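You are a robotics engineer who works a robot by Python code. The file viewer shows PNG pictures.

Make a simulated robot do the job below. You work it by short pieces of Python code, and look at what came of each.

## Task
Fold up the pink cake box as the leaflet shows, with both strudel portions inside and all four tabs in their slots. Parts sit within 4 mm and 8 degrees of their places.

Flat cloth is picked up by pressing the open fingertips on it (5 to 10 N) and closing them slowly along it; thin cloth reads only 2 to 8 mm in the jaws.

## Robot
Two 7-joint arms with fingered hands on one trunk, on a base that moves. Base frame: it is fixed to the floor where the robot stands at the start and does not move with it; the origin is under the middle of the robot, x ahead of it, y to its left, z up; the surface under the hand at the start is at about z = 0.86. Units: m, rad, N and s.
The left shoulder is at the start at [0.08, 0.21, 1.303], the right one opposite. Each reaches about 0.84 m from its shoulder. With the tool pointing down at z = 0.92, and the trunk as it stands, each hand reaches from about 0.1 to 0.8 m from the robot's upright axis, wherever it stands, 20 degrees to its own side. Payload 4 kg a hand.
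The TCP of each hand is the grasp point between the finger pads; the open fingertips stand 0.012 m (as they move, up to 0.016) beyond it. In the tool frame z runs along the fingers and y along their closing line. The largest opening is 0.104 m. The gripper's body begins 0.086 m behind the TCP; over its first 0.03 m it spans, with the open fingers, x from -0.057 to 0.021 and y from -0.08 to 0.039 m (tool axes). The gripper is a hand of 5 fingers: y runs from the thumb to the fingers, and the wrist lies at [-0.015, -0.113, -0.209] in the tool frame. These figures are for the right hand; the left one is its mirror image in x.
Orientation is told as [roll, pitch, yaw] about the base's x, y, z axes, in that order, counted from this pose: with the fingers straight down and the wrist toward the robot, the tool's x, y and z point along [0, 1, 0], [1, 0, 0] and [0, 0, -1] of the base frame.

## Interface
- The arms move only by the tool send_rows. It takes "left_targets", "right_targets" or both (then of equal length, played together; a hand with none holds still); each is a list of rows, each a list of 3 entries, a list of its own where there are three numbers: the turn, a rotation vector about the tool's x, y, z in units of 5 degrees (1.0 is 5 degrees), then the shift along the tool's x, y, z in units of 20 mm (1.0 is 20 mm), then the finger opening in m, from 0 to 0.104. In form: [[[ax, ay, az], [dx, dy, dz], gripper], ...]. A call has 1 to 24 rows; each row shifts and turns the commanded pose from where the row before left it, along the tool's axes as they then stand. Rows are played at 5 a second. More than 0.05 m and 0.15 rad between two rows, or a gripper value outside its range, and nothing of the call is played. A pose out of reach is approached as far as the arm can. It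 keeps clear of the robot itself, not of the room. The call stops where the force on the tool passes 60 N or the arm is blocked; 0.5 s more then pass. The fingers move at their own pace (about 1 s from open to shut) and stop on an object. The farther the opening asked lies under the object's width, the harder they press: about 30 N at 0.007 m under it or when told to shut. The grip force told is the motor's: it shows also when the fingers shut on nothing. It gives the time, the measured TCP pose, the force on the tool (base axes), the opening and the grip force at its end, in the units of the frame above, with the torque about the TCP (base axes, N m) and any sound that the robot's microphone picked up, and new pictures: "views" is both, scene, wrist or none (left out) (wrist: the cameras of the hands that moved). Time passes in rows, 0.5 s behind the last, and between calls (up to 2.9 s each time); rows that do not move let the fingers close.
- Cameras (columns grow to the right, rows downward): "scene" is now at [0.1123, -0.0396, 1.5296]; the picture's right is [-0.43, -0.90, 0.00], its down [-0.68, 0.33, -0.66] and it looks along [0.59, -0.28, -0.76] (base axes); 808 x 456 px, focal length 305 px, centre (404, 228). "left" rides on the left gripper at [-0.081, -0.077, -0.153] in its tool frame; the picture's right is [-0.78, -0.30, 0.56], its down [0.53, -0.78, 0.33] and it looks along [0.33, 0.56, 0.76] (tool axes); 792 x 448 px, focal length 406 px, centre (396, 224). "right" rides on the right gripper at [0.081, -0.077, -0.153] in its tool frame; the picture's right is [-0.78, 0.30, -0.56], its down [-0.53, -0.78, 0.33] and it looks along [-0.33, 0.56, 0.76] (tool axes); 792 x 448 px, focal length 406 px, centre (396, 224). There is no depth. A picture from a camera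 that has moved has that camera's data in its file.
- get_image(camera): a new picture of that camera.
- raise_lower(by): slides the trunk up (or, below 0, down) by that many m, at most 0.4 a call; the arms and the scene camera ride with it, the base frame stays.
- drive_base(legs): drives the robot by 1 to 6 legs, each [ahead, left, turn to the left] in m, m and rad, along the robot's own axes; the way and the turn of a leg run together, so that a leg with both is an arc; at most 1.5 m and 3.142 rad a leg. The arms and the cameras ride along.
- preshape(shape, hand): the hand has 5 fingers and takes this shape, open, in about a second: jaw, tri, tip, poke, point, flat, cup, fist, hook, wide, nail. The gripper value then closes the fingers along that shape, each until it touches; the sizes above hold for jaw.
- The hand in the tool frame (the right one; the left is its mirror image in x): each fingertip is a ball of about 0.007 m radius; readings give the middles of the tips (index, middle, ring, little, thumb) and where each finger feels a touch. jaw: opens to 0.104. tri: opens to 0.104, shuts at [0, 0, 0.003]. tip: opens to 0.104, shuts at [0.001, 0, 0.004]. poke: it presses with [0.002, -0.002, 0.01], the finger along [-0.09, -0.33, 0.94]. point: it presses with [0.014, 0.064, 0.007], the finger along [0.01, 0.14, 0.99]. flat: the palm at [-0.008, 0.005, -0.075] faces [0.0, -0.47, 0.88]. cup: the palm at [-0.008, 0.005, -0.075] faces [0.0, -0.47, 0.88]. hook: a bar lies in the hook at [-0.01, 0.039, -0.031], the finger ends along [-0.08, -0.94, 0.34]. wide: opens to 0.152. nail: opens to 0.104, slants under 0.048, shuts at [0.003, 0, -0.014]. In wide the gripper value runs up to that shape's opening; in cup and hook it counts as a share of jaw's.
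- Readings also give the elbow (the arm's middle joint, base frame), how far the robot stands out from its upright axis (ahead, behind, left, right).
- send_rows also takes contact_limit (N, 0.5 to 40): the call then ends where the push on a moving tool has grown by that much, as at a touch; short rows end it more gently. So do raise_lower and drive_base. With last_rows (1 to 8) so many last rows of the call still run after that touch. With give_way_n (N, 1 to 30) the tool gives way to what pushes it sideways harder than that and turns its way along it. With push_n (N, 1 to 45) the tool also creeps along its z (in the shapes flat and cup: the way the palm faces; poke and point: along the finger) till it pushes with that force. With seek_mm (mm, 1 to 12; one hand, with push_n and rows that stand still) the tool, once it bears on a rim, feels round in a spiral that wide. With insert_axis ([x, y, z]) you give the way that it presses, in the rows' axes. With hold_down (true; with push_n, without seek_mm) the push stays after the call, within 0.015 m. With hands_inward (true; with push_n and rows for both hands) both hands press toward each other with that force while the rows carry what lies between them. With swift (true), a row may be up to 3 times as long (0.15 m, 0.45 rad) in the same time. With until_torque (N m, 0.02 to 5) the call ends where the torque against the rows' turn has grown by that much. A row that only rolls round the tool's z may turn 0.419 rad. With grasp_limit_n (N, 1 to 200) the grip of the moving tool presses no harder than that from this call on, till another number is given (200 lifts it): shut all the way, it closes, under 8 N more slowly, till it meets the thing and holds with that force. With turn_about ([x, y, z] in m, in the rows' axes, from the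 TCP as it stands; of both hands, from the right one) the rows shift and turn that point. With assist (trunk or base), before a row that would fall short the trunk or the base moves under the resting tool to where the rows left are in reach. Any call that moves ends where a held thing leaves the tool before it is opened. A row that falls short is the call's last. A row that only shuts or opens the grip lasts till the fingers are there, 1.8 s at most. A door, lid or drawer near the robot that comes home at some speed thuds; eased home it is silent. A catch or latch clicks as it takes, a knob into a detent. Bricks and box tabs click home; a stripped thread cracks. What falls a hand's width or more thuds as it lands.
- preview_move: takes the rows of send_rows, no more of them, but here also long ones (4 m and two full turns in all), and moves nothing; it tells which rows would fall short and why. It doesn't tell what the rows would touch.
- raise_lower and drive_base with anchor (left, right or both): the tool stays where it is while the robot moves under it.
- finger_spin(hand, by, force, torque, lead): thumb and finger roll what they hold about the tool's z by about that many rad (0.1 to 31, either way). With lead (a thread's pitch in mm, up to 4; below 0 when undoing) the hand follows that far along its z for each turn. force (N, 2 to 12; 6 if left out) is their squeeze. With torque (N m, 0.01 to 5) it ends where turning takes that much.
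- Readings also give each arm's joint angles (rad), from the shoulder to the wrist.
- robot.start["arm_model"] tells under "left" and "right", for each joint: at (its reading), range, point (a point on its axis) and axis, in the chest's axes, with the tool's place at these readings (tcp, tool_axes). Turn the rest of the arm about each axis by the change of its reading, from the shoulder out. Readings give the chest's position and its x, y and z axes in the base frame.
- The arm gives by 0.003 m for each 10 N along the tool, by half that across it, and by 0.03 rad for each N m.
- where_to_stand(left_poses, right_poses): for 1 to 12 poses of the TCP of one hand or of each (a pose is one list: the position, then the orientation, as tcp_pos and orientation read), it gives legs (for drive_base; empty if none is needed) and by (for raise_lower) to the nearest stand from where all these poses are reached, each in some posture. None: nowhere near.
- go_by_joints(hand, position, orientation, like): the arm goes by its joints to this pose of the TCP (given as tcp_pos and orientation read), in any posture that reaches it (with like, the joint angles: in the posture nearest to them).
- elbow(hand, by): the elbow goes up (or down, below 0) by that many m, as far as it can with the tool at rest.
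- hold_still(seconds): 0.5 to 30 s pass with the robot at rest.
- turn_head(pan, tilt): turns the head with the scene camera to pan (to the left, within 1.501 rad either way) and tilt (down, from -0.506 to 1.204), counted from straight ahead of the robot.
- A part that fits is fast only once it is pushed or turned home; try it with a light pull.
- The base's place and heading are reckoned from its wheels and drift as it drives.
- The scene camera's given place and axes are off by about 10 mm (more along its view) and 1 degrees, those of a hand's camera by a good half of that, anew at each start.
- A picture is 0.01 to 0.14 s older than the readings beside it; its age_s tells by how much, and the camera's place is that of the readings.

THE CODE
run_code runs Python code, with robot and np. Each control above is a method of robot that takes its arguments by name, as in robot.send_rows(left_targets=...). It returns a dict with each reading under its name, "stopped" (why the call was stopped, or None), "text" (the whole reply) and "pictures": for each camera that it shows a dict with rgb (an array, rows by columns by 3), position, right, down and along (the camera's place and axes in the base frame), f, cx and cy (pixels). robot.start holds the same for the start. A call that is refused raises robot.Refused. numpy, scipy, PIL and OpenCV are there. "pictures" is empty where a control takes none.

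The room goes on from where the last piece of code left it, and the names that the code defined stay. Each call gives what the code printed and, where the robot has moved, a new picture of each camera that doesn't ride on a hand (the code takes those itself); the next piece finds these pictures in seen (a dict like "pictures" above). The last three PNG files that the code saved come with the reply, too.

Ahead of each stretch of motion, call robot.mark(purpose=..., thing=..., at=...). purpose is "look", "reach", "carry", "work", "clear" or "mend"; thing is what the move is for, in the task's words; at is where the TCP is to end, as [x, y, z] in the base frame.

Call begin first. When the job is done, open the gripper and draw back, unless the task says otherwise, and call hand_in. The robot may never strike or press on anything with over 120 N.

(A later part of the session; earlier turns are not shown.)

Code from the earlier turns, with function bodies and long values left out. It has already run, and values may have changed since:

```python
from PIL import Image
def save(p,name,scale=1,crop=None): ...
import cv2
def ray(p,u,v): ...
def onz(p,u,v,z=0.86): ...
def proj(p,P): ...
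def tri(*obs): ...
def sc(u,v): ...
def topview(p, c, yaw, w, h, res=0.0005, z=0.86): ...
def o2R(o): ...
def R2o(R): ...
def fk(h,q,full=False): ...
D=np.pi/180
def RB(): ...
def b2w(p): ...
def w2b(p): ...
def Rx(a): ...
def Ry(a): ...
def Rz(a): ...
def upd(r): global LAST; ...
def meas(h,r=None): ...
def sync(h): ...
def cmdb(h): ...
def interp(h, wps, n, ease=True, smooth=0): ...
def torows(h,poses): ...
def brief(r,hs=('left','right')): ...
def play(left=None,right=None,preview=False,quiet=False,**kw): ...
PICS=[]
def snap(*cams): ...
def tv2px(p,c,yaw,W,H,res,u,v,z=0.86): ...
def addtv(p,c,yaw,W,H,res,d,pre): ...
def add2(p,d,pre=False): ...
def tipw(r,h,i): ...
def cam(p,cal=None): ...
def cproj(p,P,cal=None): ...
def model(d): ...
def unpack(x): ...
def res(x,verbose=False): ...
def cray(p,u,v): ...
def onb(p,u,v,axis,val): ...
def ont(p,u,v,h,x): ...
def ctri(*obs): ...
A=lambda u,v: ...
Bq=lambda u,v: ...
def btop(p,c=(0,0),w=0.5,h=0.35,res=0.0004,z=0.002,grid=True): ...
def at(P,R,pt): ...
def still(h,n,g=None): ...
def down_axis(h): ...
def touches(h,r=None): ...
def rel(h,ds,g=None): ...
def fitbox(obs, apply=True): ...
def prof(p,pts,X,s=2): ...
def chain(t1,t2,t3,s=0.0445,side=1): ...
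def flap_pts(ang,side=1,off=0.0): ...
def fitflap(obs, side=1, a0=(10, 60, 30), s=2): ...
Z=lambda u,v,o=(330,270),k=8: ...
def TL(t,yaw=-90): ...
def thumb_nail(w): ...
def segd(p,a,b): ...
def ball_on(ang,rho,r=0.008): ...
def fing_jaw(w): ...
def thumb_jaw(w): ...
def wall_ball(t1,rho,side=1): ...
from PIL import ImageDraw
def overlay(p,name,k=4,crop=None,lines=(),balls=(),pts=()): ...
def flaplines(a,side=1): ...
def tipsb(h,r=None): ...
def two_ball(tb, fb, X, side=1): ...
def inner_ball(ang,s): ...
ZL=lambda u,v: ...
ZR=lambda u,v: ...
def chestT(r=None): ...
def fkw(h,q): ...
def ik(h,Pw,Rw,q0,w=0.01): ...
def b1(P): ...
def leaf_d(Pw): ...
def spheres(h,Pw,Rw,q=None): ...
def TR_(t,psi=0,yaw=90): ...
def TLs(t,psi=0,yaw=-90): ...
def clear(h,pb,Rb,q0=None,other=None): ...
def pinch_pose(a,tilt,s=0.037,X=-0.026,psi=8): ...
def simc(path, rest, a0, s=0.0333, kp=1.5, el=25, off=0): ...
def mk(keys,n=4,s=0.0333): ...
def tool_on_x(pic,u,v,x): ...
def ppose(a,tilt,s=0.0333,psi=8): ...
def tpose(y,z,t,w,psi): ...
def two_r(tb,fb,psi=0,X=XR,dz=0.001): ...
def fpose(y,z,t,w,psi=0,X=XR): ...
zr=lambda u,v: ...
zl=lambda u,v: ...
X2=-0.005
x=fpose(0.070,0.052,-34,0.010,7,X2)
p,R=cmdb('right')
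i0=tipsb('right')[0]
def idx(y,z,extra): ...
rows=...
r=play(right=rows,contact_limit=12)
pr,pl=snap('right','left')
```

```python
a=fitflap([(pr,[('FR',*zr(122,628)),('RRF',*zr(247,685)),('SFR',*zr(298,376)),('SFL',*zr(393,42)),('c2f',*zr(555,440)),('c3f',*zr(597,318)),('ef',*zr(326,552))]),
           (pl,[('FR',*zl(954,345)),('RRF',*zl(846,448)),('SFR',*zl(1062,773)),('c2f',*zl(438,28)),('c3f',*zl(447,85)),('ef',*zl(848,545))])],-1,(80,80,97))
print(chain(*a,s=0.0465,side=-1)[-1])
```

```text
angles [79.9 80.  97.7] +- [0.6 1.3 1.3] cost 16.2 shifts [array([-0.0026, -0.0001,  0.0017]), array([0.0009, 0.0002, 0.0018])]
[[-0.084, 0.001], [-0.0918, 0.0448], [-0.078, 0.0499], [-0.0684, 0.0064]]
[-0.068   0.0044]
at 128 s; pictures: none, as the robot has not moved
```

```python
rows=rel('right',[(0,0.0015,-0.0008),(0,0.0015,-0.0008),(0,0.0015,-0.0008),(0,0.0012,-0.0010)])
r=play(right=rows,contact_limit=9)
print(touches('right'))
pr,pl=snap('right','left');save(pr,'r.png',5,(200,200,460,448));save(pl,'l.png',8,(250,0,420,135))
```

```text
t 128.9 stopped: None
left tcp [-0.0075  0.0749  0.0163] rpy [ -0.0573   5.6723 -90.0774] F [-0.6422  2.2445 14.3   ] w 0.0265 gf 0.1
   index [-0.0133  0.0553  0.0104] thumb [-0.0068  0.096   0.0152] q [0.023, 0.562, 0.059, 1.138, 0.51, -1.827, -1.749]
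right tcp [-0.0041 -0.084   0.0502] rpy [ -7.162  -34.1483  90.5761] F [ 0.7465 -1.083   4.7   ] w 0.0083 gf 0.1
   index [-0.0098 -0.07    0.0533] thumb [-0.0035 -0.093   0.041 ] q [0.047, 0.134, -0.047, 1.429, 1.241, -1.283, -1.59]
  > left_still pressing with: 15
  > left_touch: [[-0.0094, 0.0211, 0.0119], -, -, -, -]
  > right_touch: [[0.0073, 0.0099, 0.0079], [-0.011, 0.0087, 0.0083], -, -, [-0.0003, -0.0077, 0.0078]]
  > right joints allow a turn about the tool's z of: [1.047, -2.793]
  > heard: click
([[0.0073, 0.0099, 0.0079], [-0.011, 0.0087, 0.0083], None, None, [-0.0003, -0.0077, 0.0078]], [array([-0.0104, -0.071 ,  0.0485]), array([ 0.0078, -0.0729,  0.0494]), None, None, array([-0.0028, -0.0861,  0.0395])])
at 129 s; pictures: scene, r.png, l.png
```

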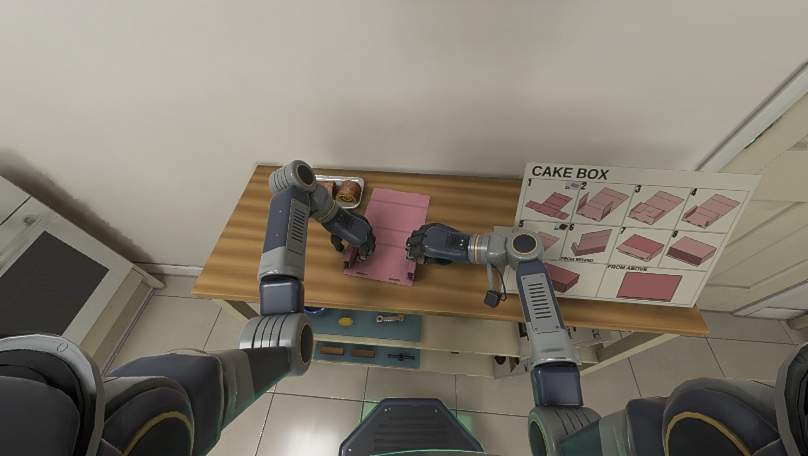

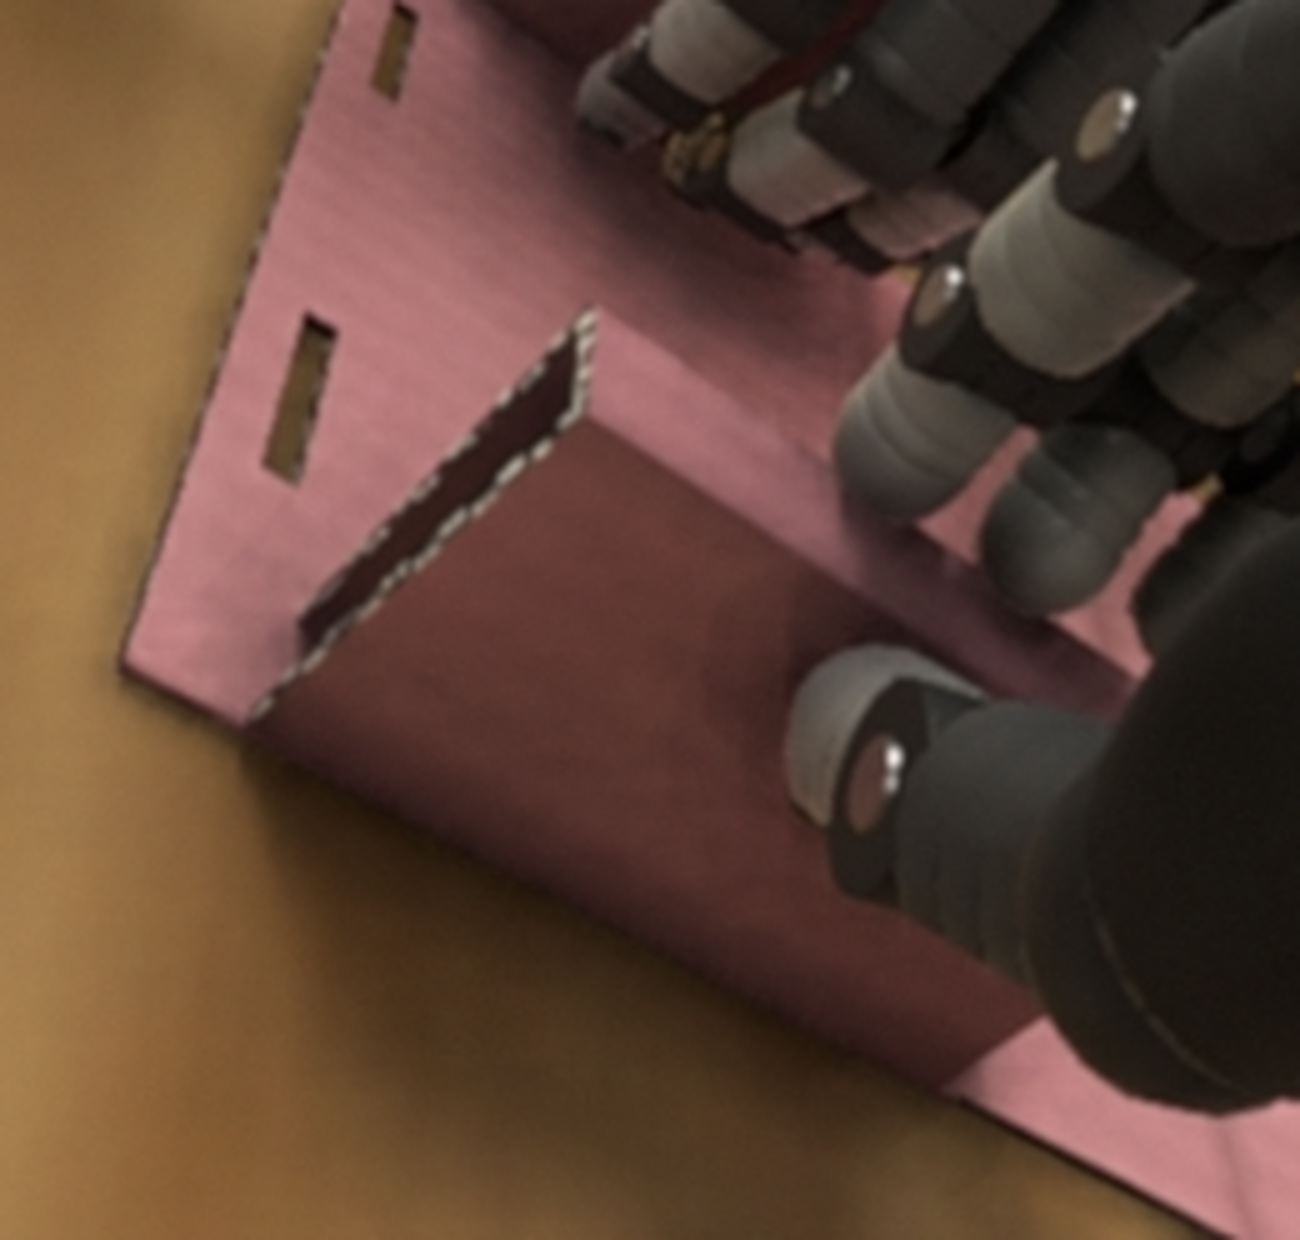

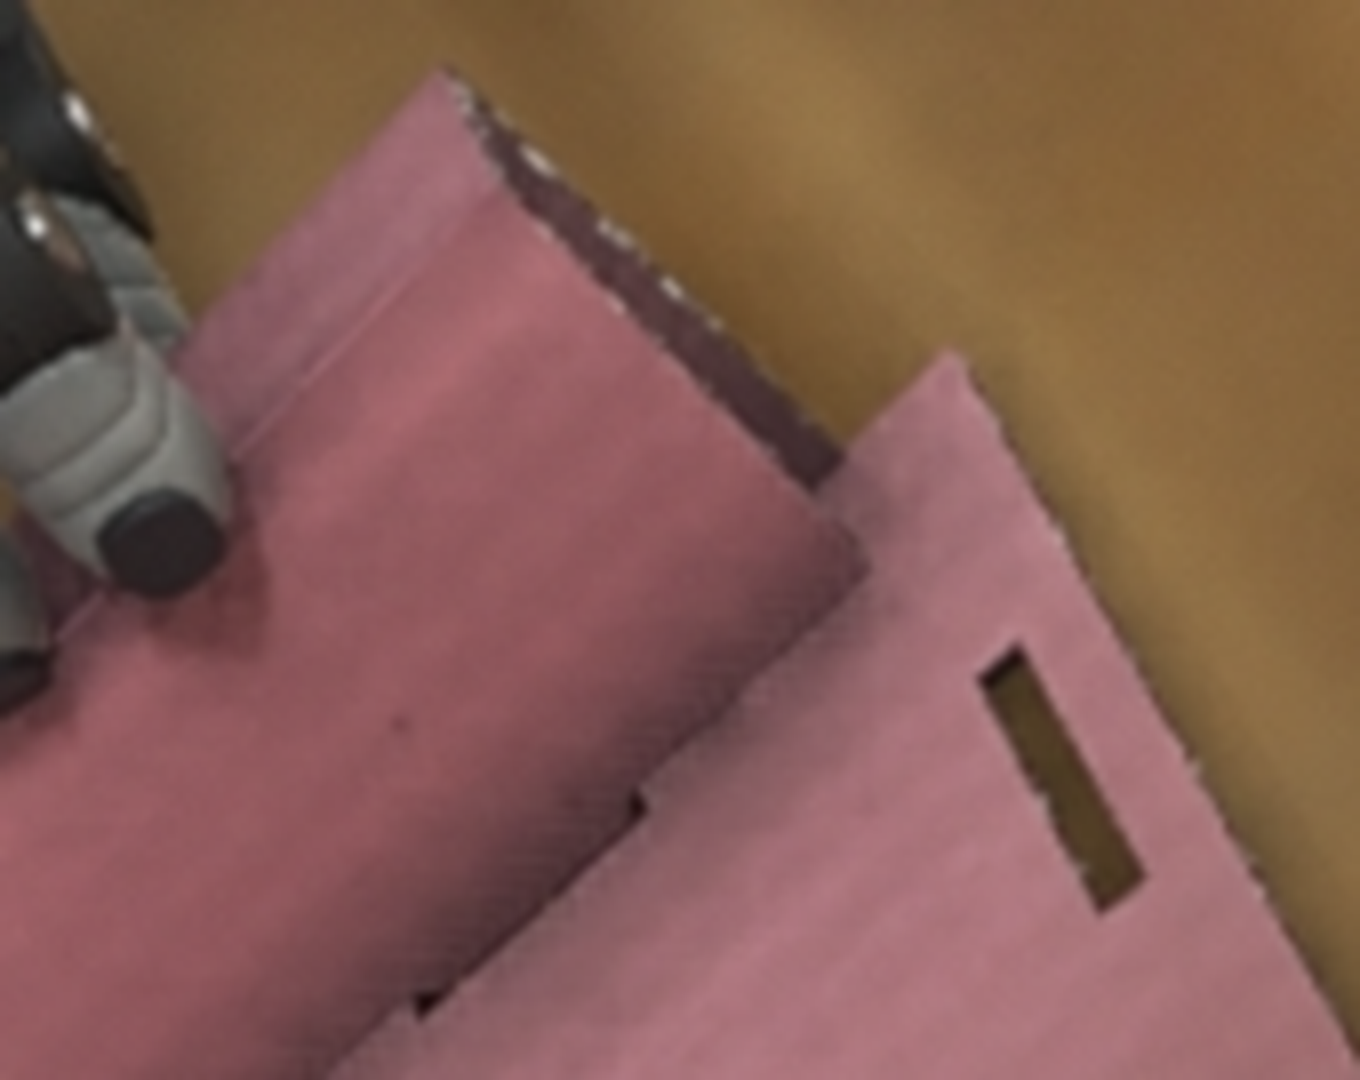

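```python
a=fitflap([(pr,[('FR',*zr(118,662)),('RRF',*zr(247,720)),('SFR',*zr(299,398)),('SFL',*zr(395,52)),('c2f',*zr(578,412)),('c3f',*zr(592,312)),('ef',*zr(298,622))]),
           (pl,[('FR',*zl(952,347)),('RRF',*zl(846,455)),('SFR',*zl(1061,778)),('c2f',*zl(452,72)),('c3f',*zl(503,180)),('ef',*zl(868,565))])],-1,(88,88,92))
print(chain(*a,s=0.0465,side=-1)[-1])
ps=snap('scene');save(ps,'s.png',5,(490,150,770,320))
print(len(PICS),[(i,p['cam']) for i,p in enumerate(PICS) if p['cam']=='scene'])
```

```text
angles [88.  87.  94.5] +- [0.6 1.2 1.3] cost 15.9 shifts [array([-0.0018, -0.0011,  0.0011]), array([0.001 , 0.0006, 0.002 ])]
[[-0.084, 0.001], [-0.0855, 0.0455], [-0.0709, 0.0468], [-0.0705, 0.0023]]
[-0.0705  0.0003]
109 [(0, 'scene'), (7, 'scene'), (9, 'scene'), (12, 'scene'), (15, 'scene'), (18, 'scene'), (21, 'scene'), (24, 'scene'), (27, 'scene'), (30, 'scene'), (33, 'scene'), (36, 'scene'), (39, 'scene'), (44, 'scene'), (51, 'scene'), (60, 'scene'), (63, 'scene'), (108, 'scene')]
at 129 s; pictures: s.png
```

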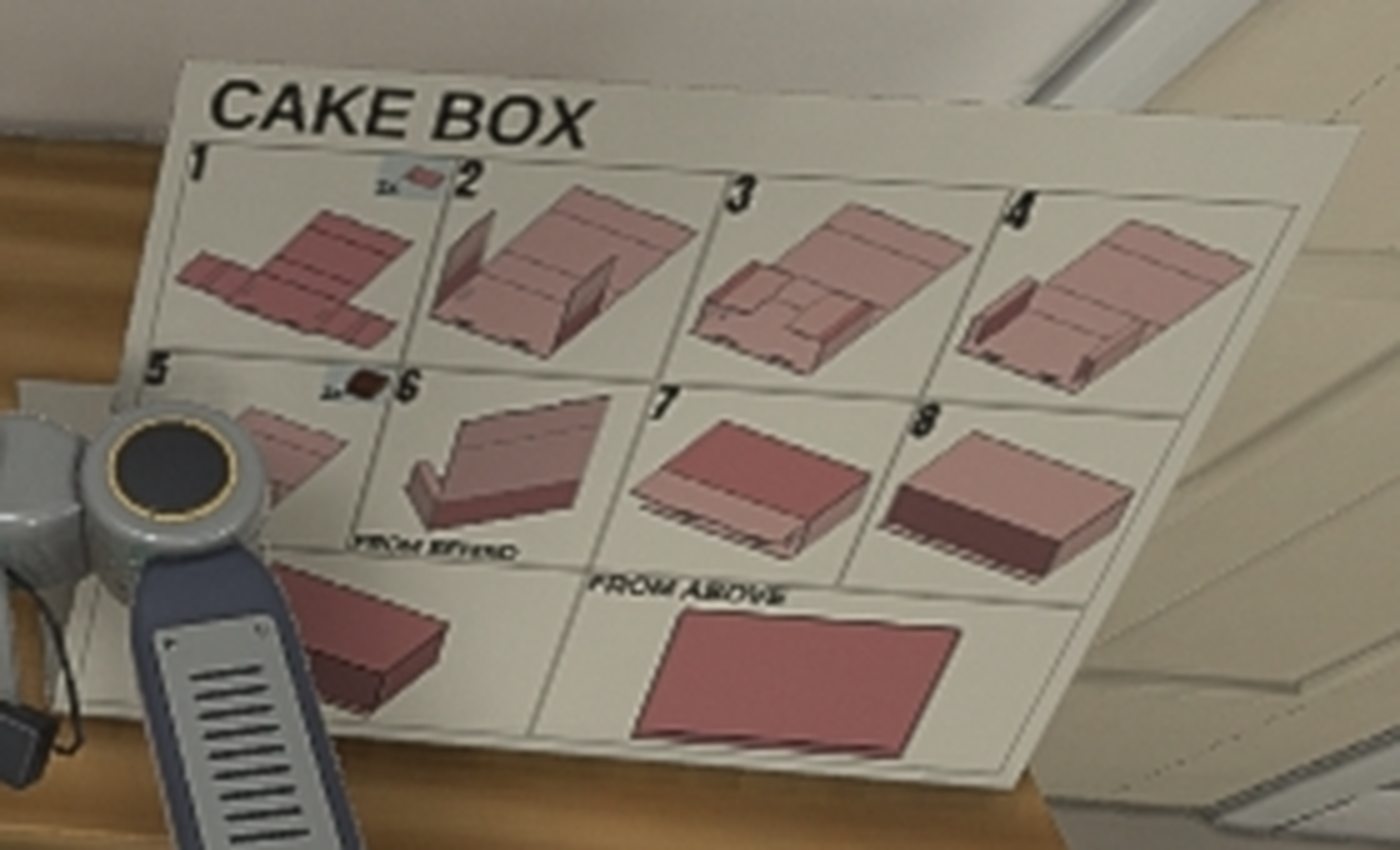

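```python
ims=[]
for i in [0,7,9,12,15,18,21,24,27,30,33,36,39,44,51,60]:
    im=Image.fromarray(PICS[i]['rgb']).resize((404,228));ImageDraw.Draw(im).text((5,5),str(i),fill=(255,0,0));ims.append(im)
M=Image.new('RGB',(1616,912))
for k,im in enumerate(ims): M.paste(im,((k%4)*404,(k//4)*228))
M.save('m.png')
```

```text
at 129 s; pictures: m.png
```

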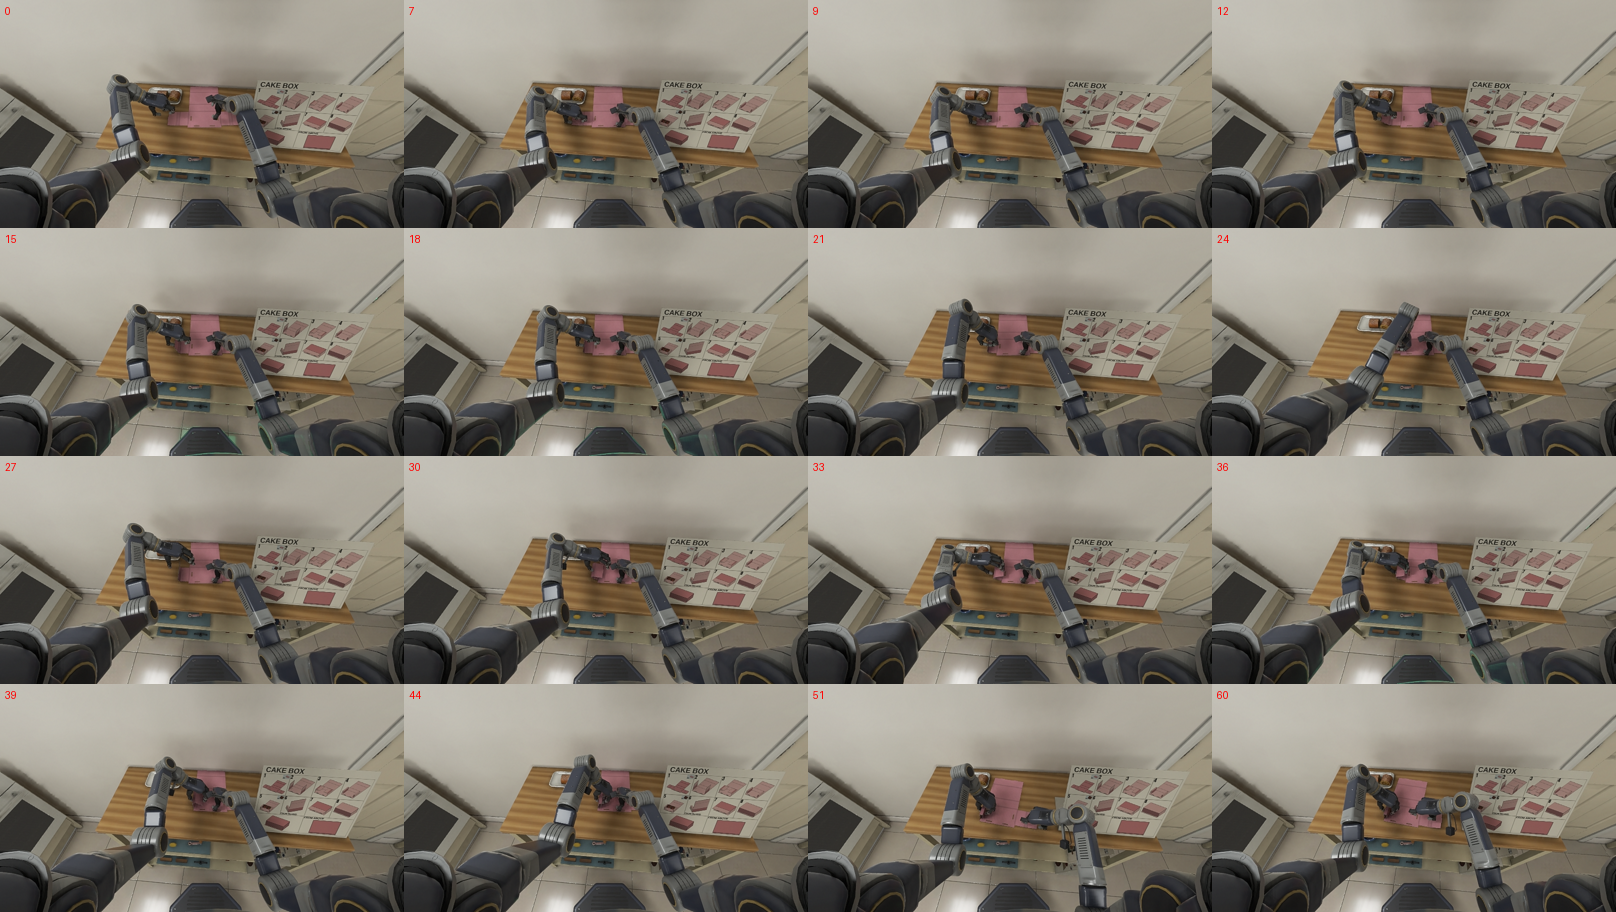

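```python
def up(i,crop,k): return np.array(Image.fromarray(PICS[i]['rgb']).crop(crop).resize(((crop[2]-crop[0])*k,(crop[3]-crop[1])*k),Image.BICUBIC)).astype(np.float32)
crop=(505,205,585,275);k=12
ref=up(7,crop,k);acc=ref.copy();n=1
for i in [9,12,15,18,21,24,27,30,33,36,39,44]:
    im=up(i,crop,k);Wm=np.eye(2,3,dtype=np.float32)
    try:
        cc,Wm=cv2.findTransformECC(ref.mean(2),im.mean(2),Wm,cv2.MOTION_AFFINE,(3,100,1e-6))
        if cc>0.97: acc+=cv2.warpAffine(im,Wm,(im.shape[1],im.shape[0]),flags=cv2.INTER_CUBIC+cv2.WARP_INVERSE_MAP,borderMode=cv2.BORDER_REPLICATE);n+=1
    except Exception as e: pass
acc/=n;print(n)
sh=acc+1.2*(acc-cv2.GaussianBlur(acc,(0,0),9))
Image.fromarray(np.clip((sh/255)**0.75*300,0,255).astype(np.uint8)).save('m.png')
save(PICS[7],'s.png',10,(280,155,400,235))
save(PICS[108],'t.png',10,(290,155,450,295))
```

```text
8
code108:12: RuntimeWarning: invalid value encountered in power
  Image.fromarray(np.clip((sh/255)**0.75*300,0,255).astype(np.uint8)).save('m.png')
code108:12: RuntimeWarning: invalid value encountered in cast
  Image.fromarray(np.clip((sh/255)**0.75*300,0,255).astype(np.uint8)).save('m.png')
at 129 s; pictures: m.png, s.png, t.png
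```

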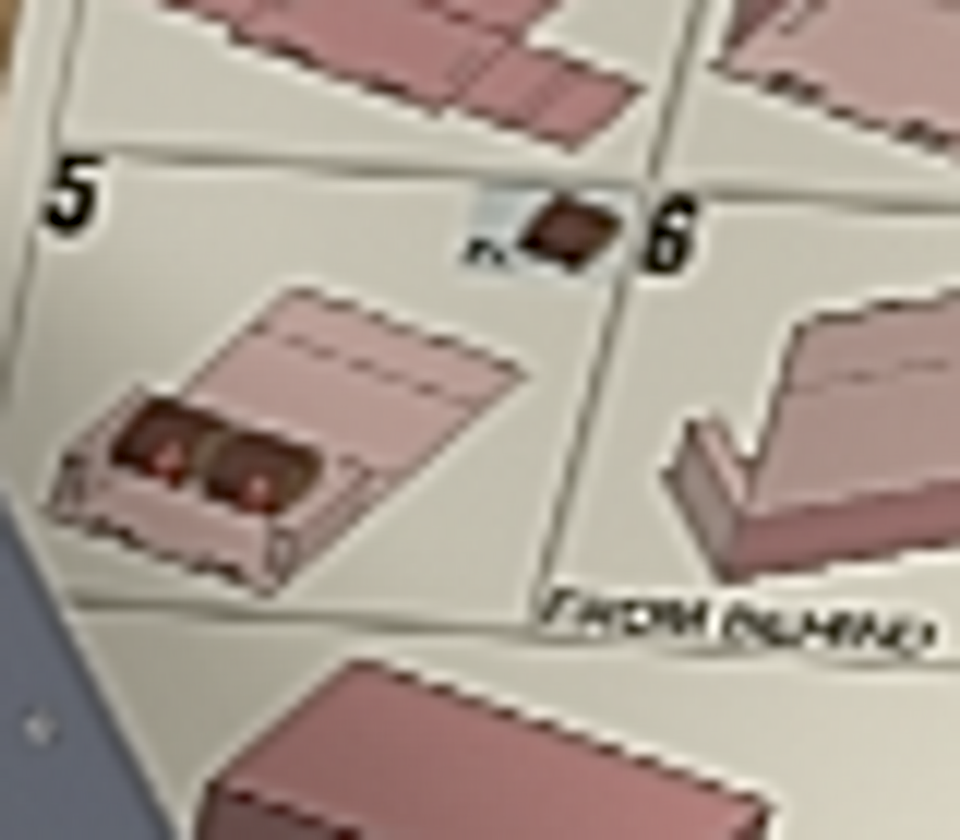

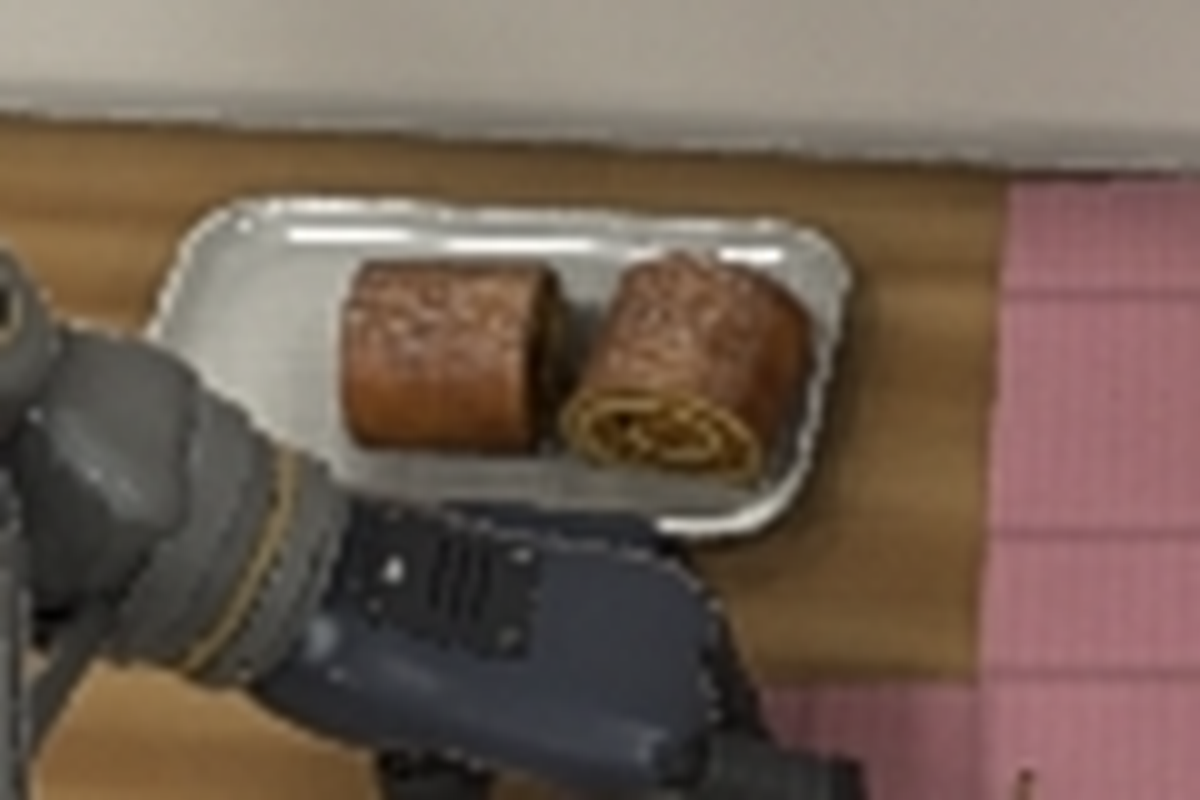

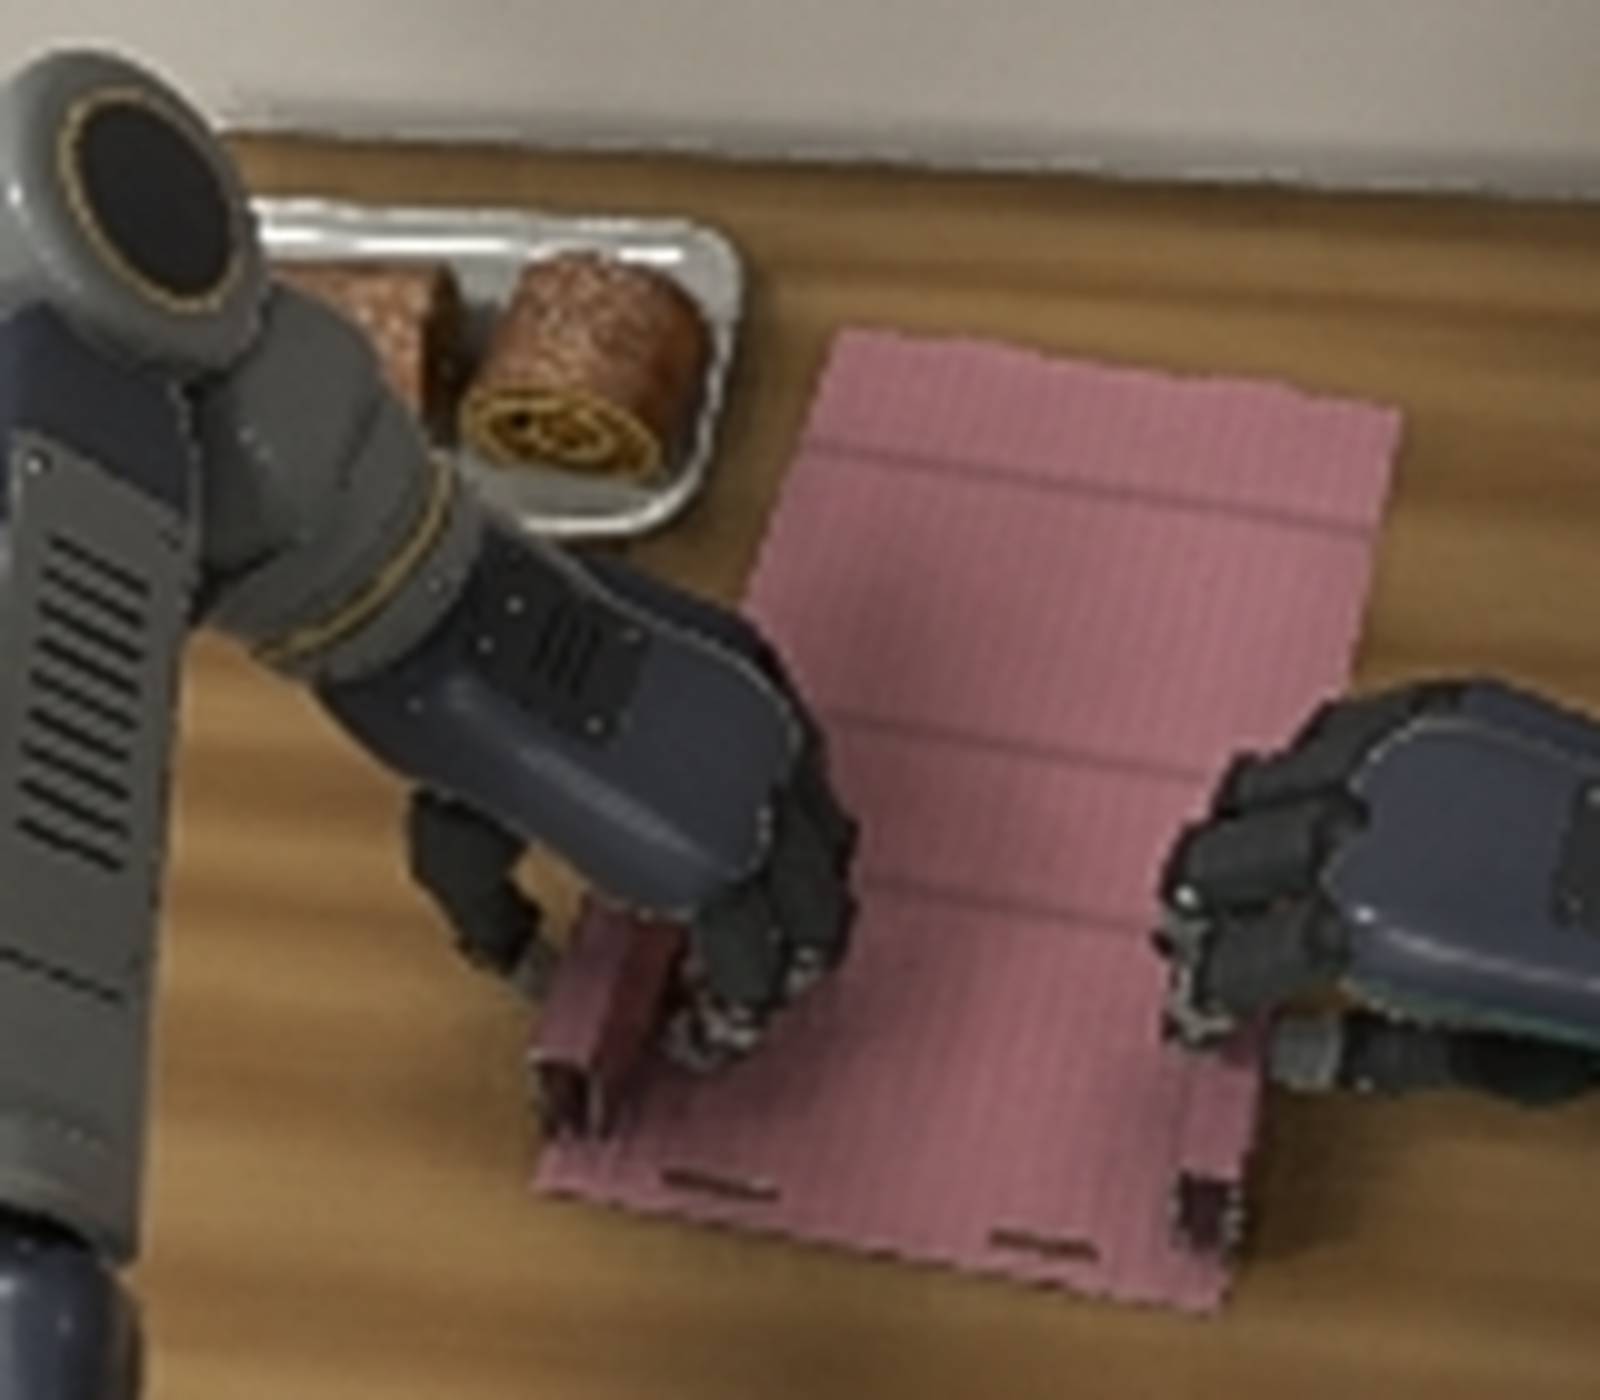

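```python
def smodel(x,y,yaw,L,a,h,z0=0.003,n=2.6,m=24):
    t=np.linspace(0,2*np.pi,m+1);c,s=np.cos(t),np.sin(t)
    u=a*np.sign(c)*np.abs(c)**(2/n);v=z0+h/2+h/2*np.sign(s)*np.abs(s)**(2/n)
    ax=np.array([np.cos(yaw*D),np.sin(yaw*D),0]);sd=np.array([-ax[1],ax[0],0])
    return [np.array([x,y,0])+e*L/2*ax+np.outer(u,sd)+np.outer(v,[0,0,1]) for e in (-1,1)]
p7=PICS[7]
f=lambda u,v,z:onb(p7,280+u/10,155+v/10,2,z)
print('A near face L,R',f(562,420,0.022),f(765,455,0.015),'bottom',f(670,475,0.003),'top',f(660,390,0.043),'far top',f(690,252,0.043))
print('B top left/right',f(350,310,0.043),f(535,315,0.043),'near bottom',f(350,445,0.012),f(535,455,0.012))
print('tray',f(250,200,0.012),f(810,225,0.012),f(850,280,0.012),f(720,535,0.012))
cands=[i for i,p in enumerate(PICS) if p['cam']=='right' and i>60]
ims=[]
for i in cands[:20]:
    im=Image.fromarray(PICS[i]['rgb']).resize((396,224));ImageDraw.Draw(im).text((5,5),str(i),fill=(255,0,0));ims.append(im)
M=Image.new('RGB',(1584,1120))
for k,im in enumerate(ims): M.paste(im,((k%4)*396,(k//4)*224))
M.save('m.png')
```

```text
A near face L,R [0.1582 0.1754 0.022 ] [0.1631 0.1186 0.015 ] bottom [0.16   0.1475 0.003 ] top [0.1571 0.1426 0.043 ] far top [0.2086 0.1511 0.043 ]
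B top left/right [0.1679 0.2369 0.043 ] [0.1766 0.1857 0.043 ] near bottom [0.1451 0.2358 0.012 ] [0.1522 0.1833 0.012 ]
tray [0.2307 0.3026 0.012 ] [0.2549 0.134  0.012 ] [0.2356 0.1158 0.012 ] [0.1351 0.1232 0.012 ]
at 129 s; pictures: m.png
```

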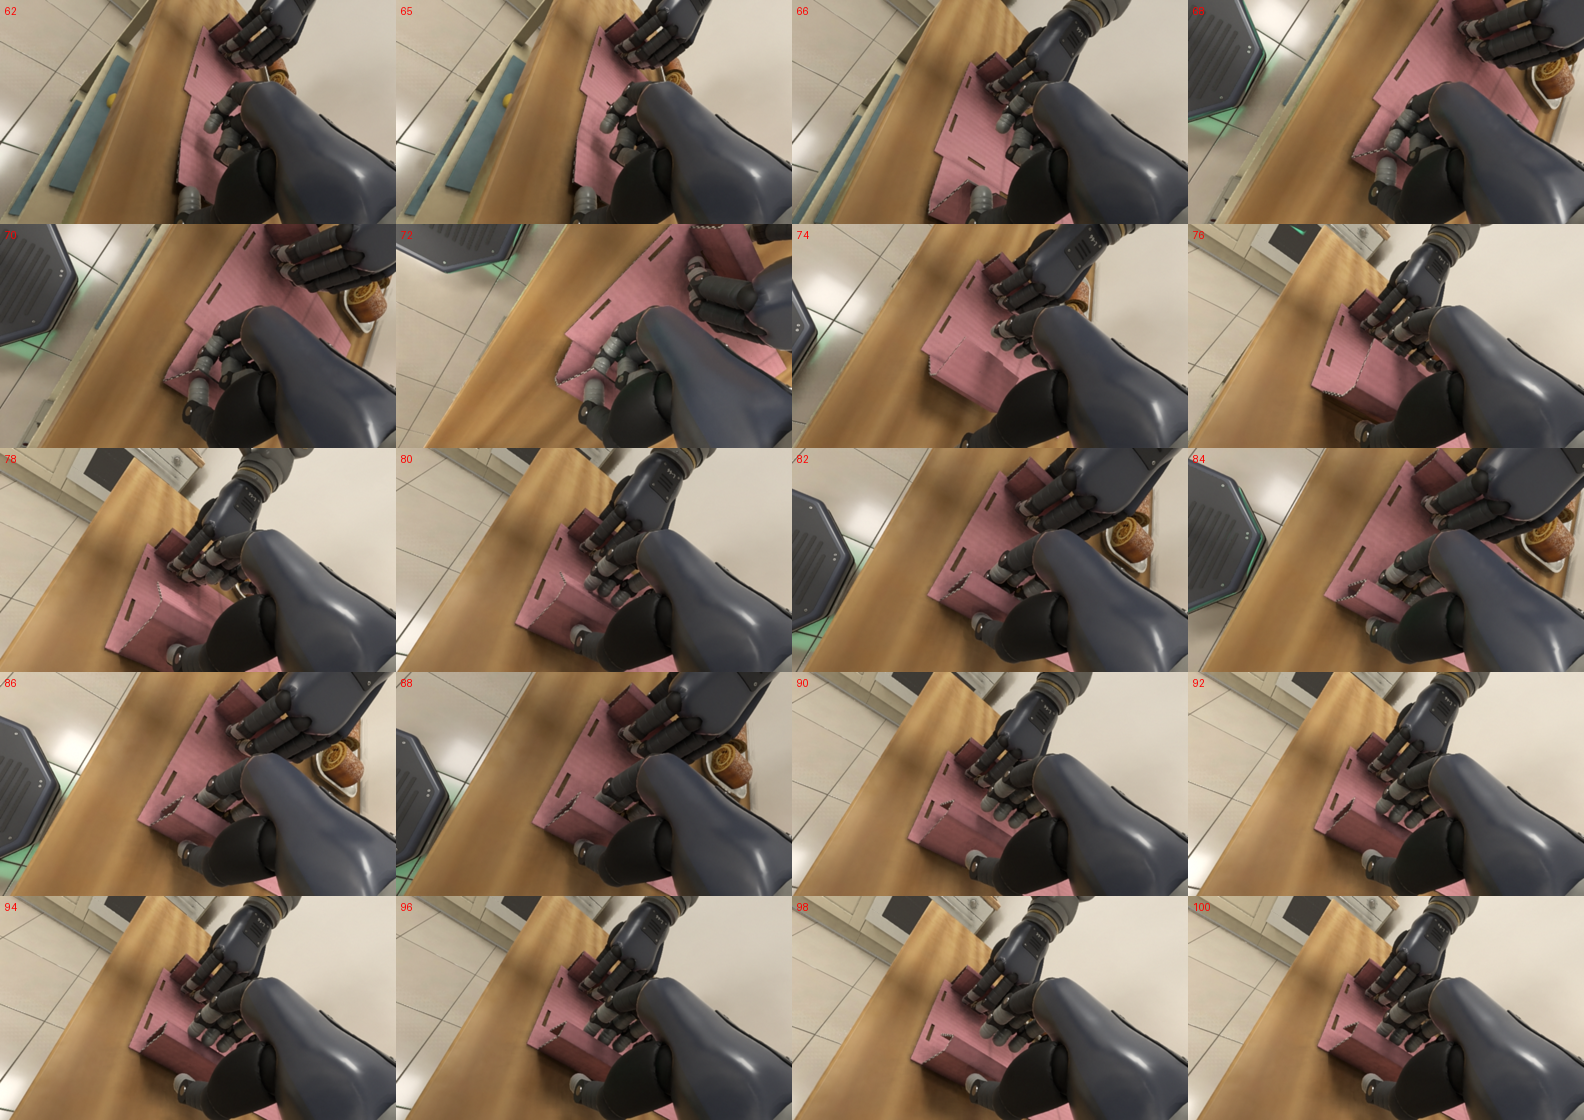

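```python
def slines(S):
    A,B=smodel(*S);return [list(A),list(B)]+[[A[i],B[i]] for i in (0,6,12)]
SA=[0.184,0.149,4,0.052,0.028,0.036];SB=[0.174,0.213,98,0.052,0.028,0.036]
L=slines(SA)+slines(SB)
overlay(PICS[7],'s.png',10,(290,160,385,220),lines=L)
overlay(PICS[82],'r.png',6,(600,70,760,260),lines=L)
overlay(PICS[68],'t.png',6,(650,70,792,240),lines=L)
```

```text
at 129 s; pictures: s.png, r.png, t.png
```

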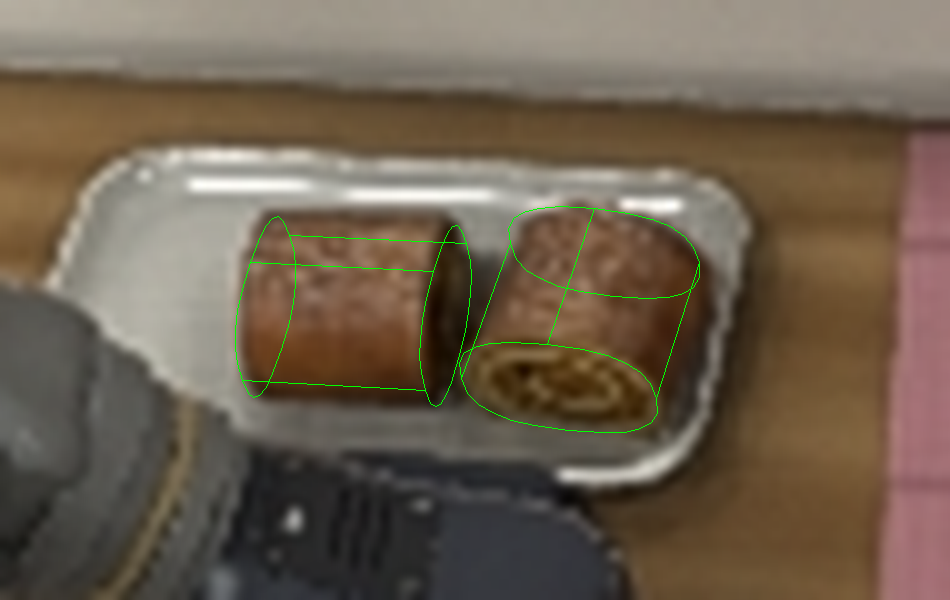

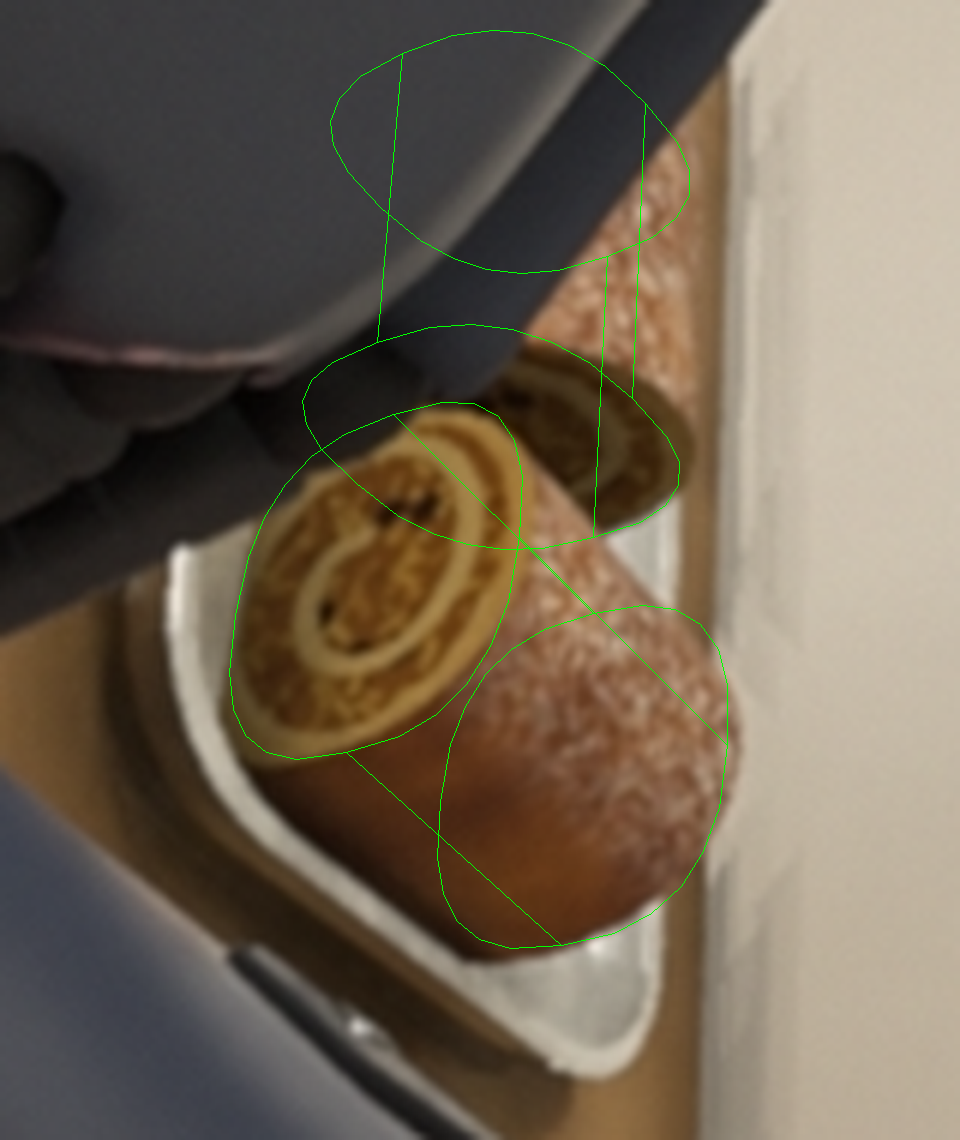

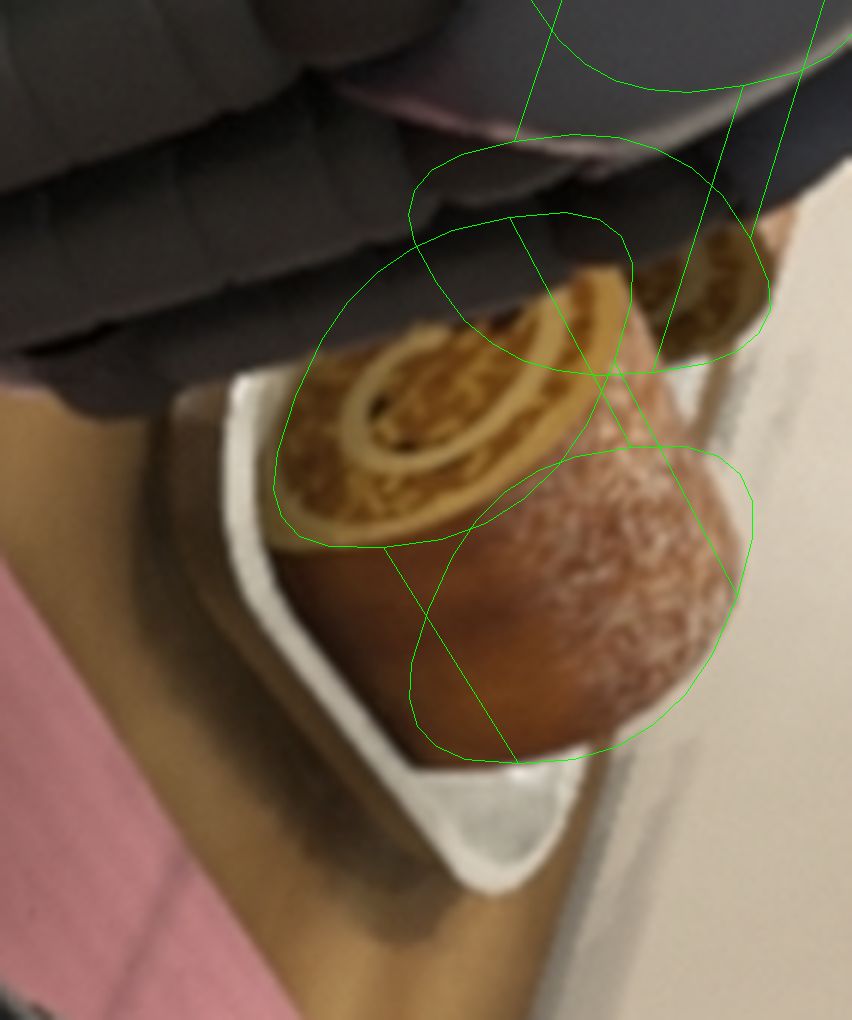

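```python
save(pl,'l.png',10,(385,205,505,295))
# clearance check for tilting the empty box about the back crease
def rot_about(p,R,ang,c):
    Q=Ry(ang);c=np.array([c[0],0,c[1]]);return c+Q@(p-c),Q@R
pL,RL=cmdb('left');print(pL,meas('left')[0])
Rr=TR_(0,0);pr_=at([0.094,-0.04,0.011],Rr,fing_jaw(0.010));qr=clear('right',pr_,Rr);print(qr)
So=spheres('right',b2w(pr_),RB()@Rr,qr[0])
for ang in (0,20,38):
    p,R=rot_about(pL+[0,0,0.006],RL,ang,(0.0453,0.001));print(ang,p,clear('left',p,R,other=So))
```

```text
[-0.0095  0.0732  0.0152] [-0.0075  0.0749  0.0163]
(array([-0.09,  0.72, -0.25,  0.87,  0.75, -1.29, -1.17]), np.float64(0.0002), 'hands', np.float64(0.04), 'leaf', np.float64(0.041))
0 [-0.0095  0.0732  0.0212] (array([ 0.02,  0.56,  0.06,  1.16,  0.51, -1.84, -1.74]), np.float64(0.0), 'hands', np.float64(0.04), 'leaf', np.float64(0.287))
20 [0.0007 0.0732 0.0387] (array([ 0.  ,  0.87,  0.03,  0.65,  0.47, -1.94, -1.62]), np.float64(0.0001), 'hands', np.float64(0.024), 'leaf', np.float64(0.285))
38 [0.0145 0.0732 0.0507] (array([-0.01,  1.2 , -0.01,  0.03,  0.45, -1.82, -1.59]), np.float64(0.1291), 'hands', np.float64(0.012), 'leaf', np.float64(0.284))
at 129 s; pictures: l.png
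```

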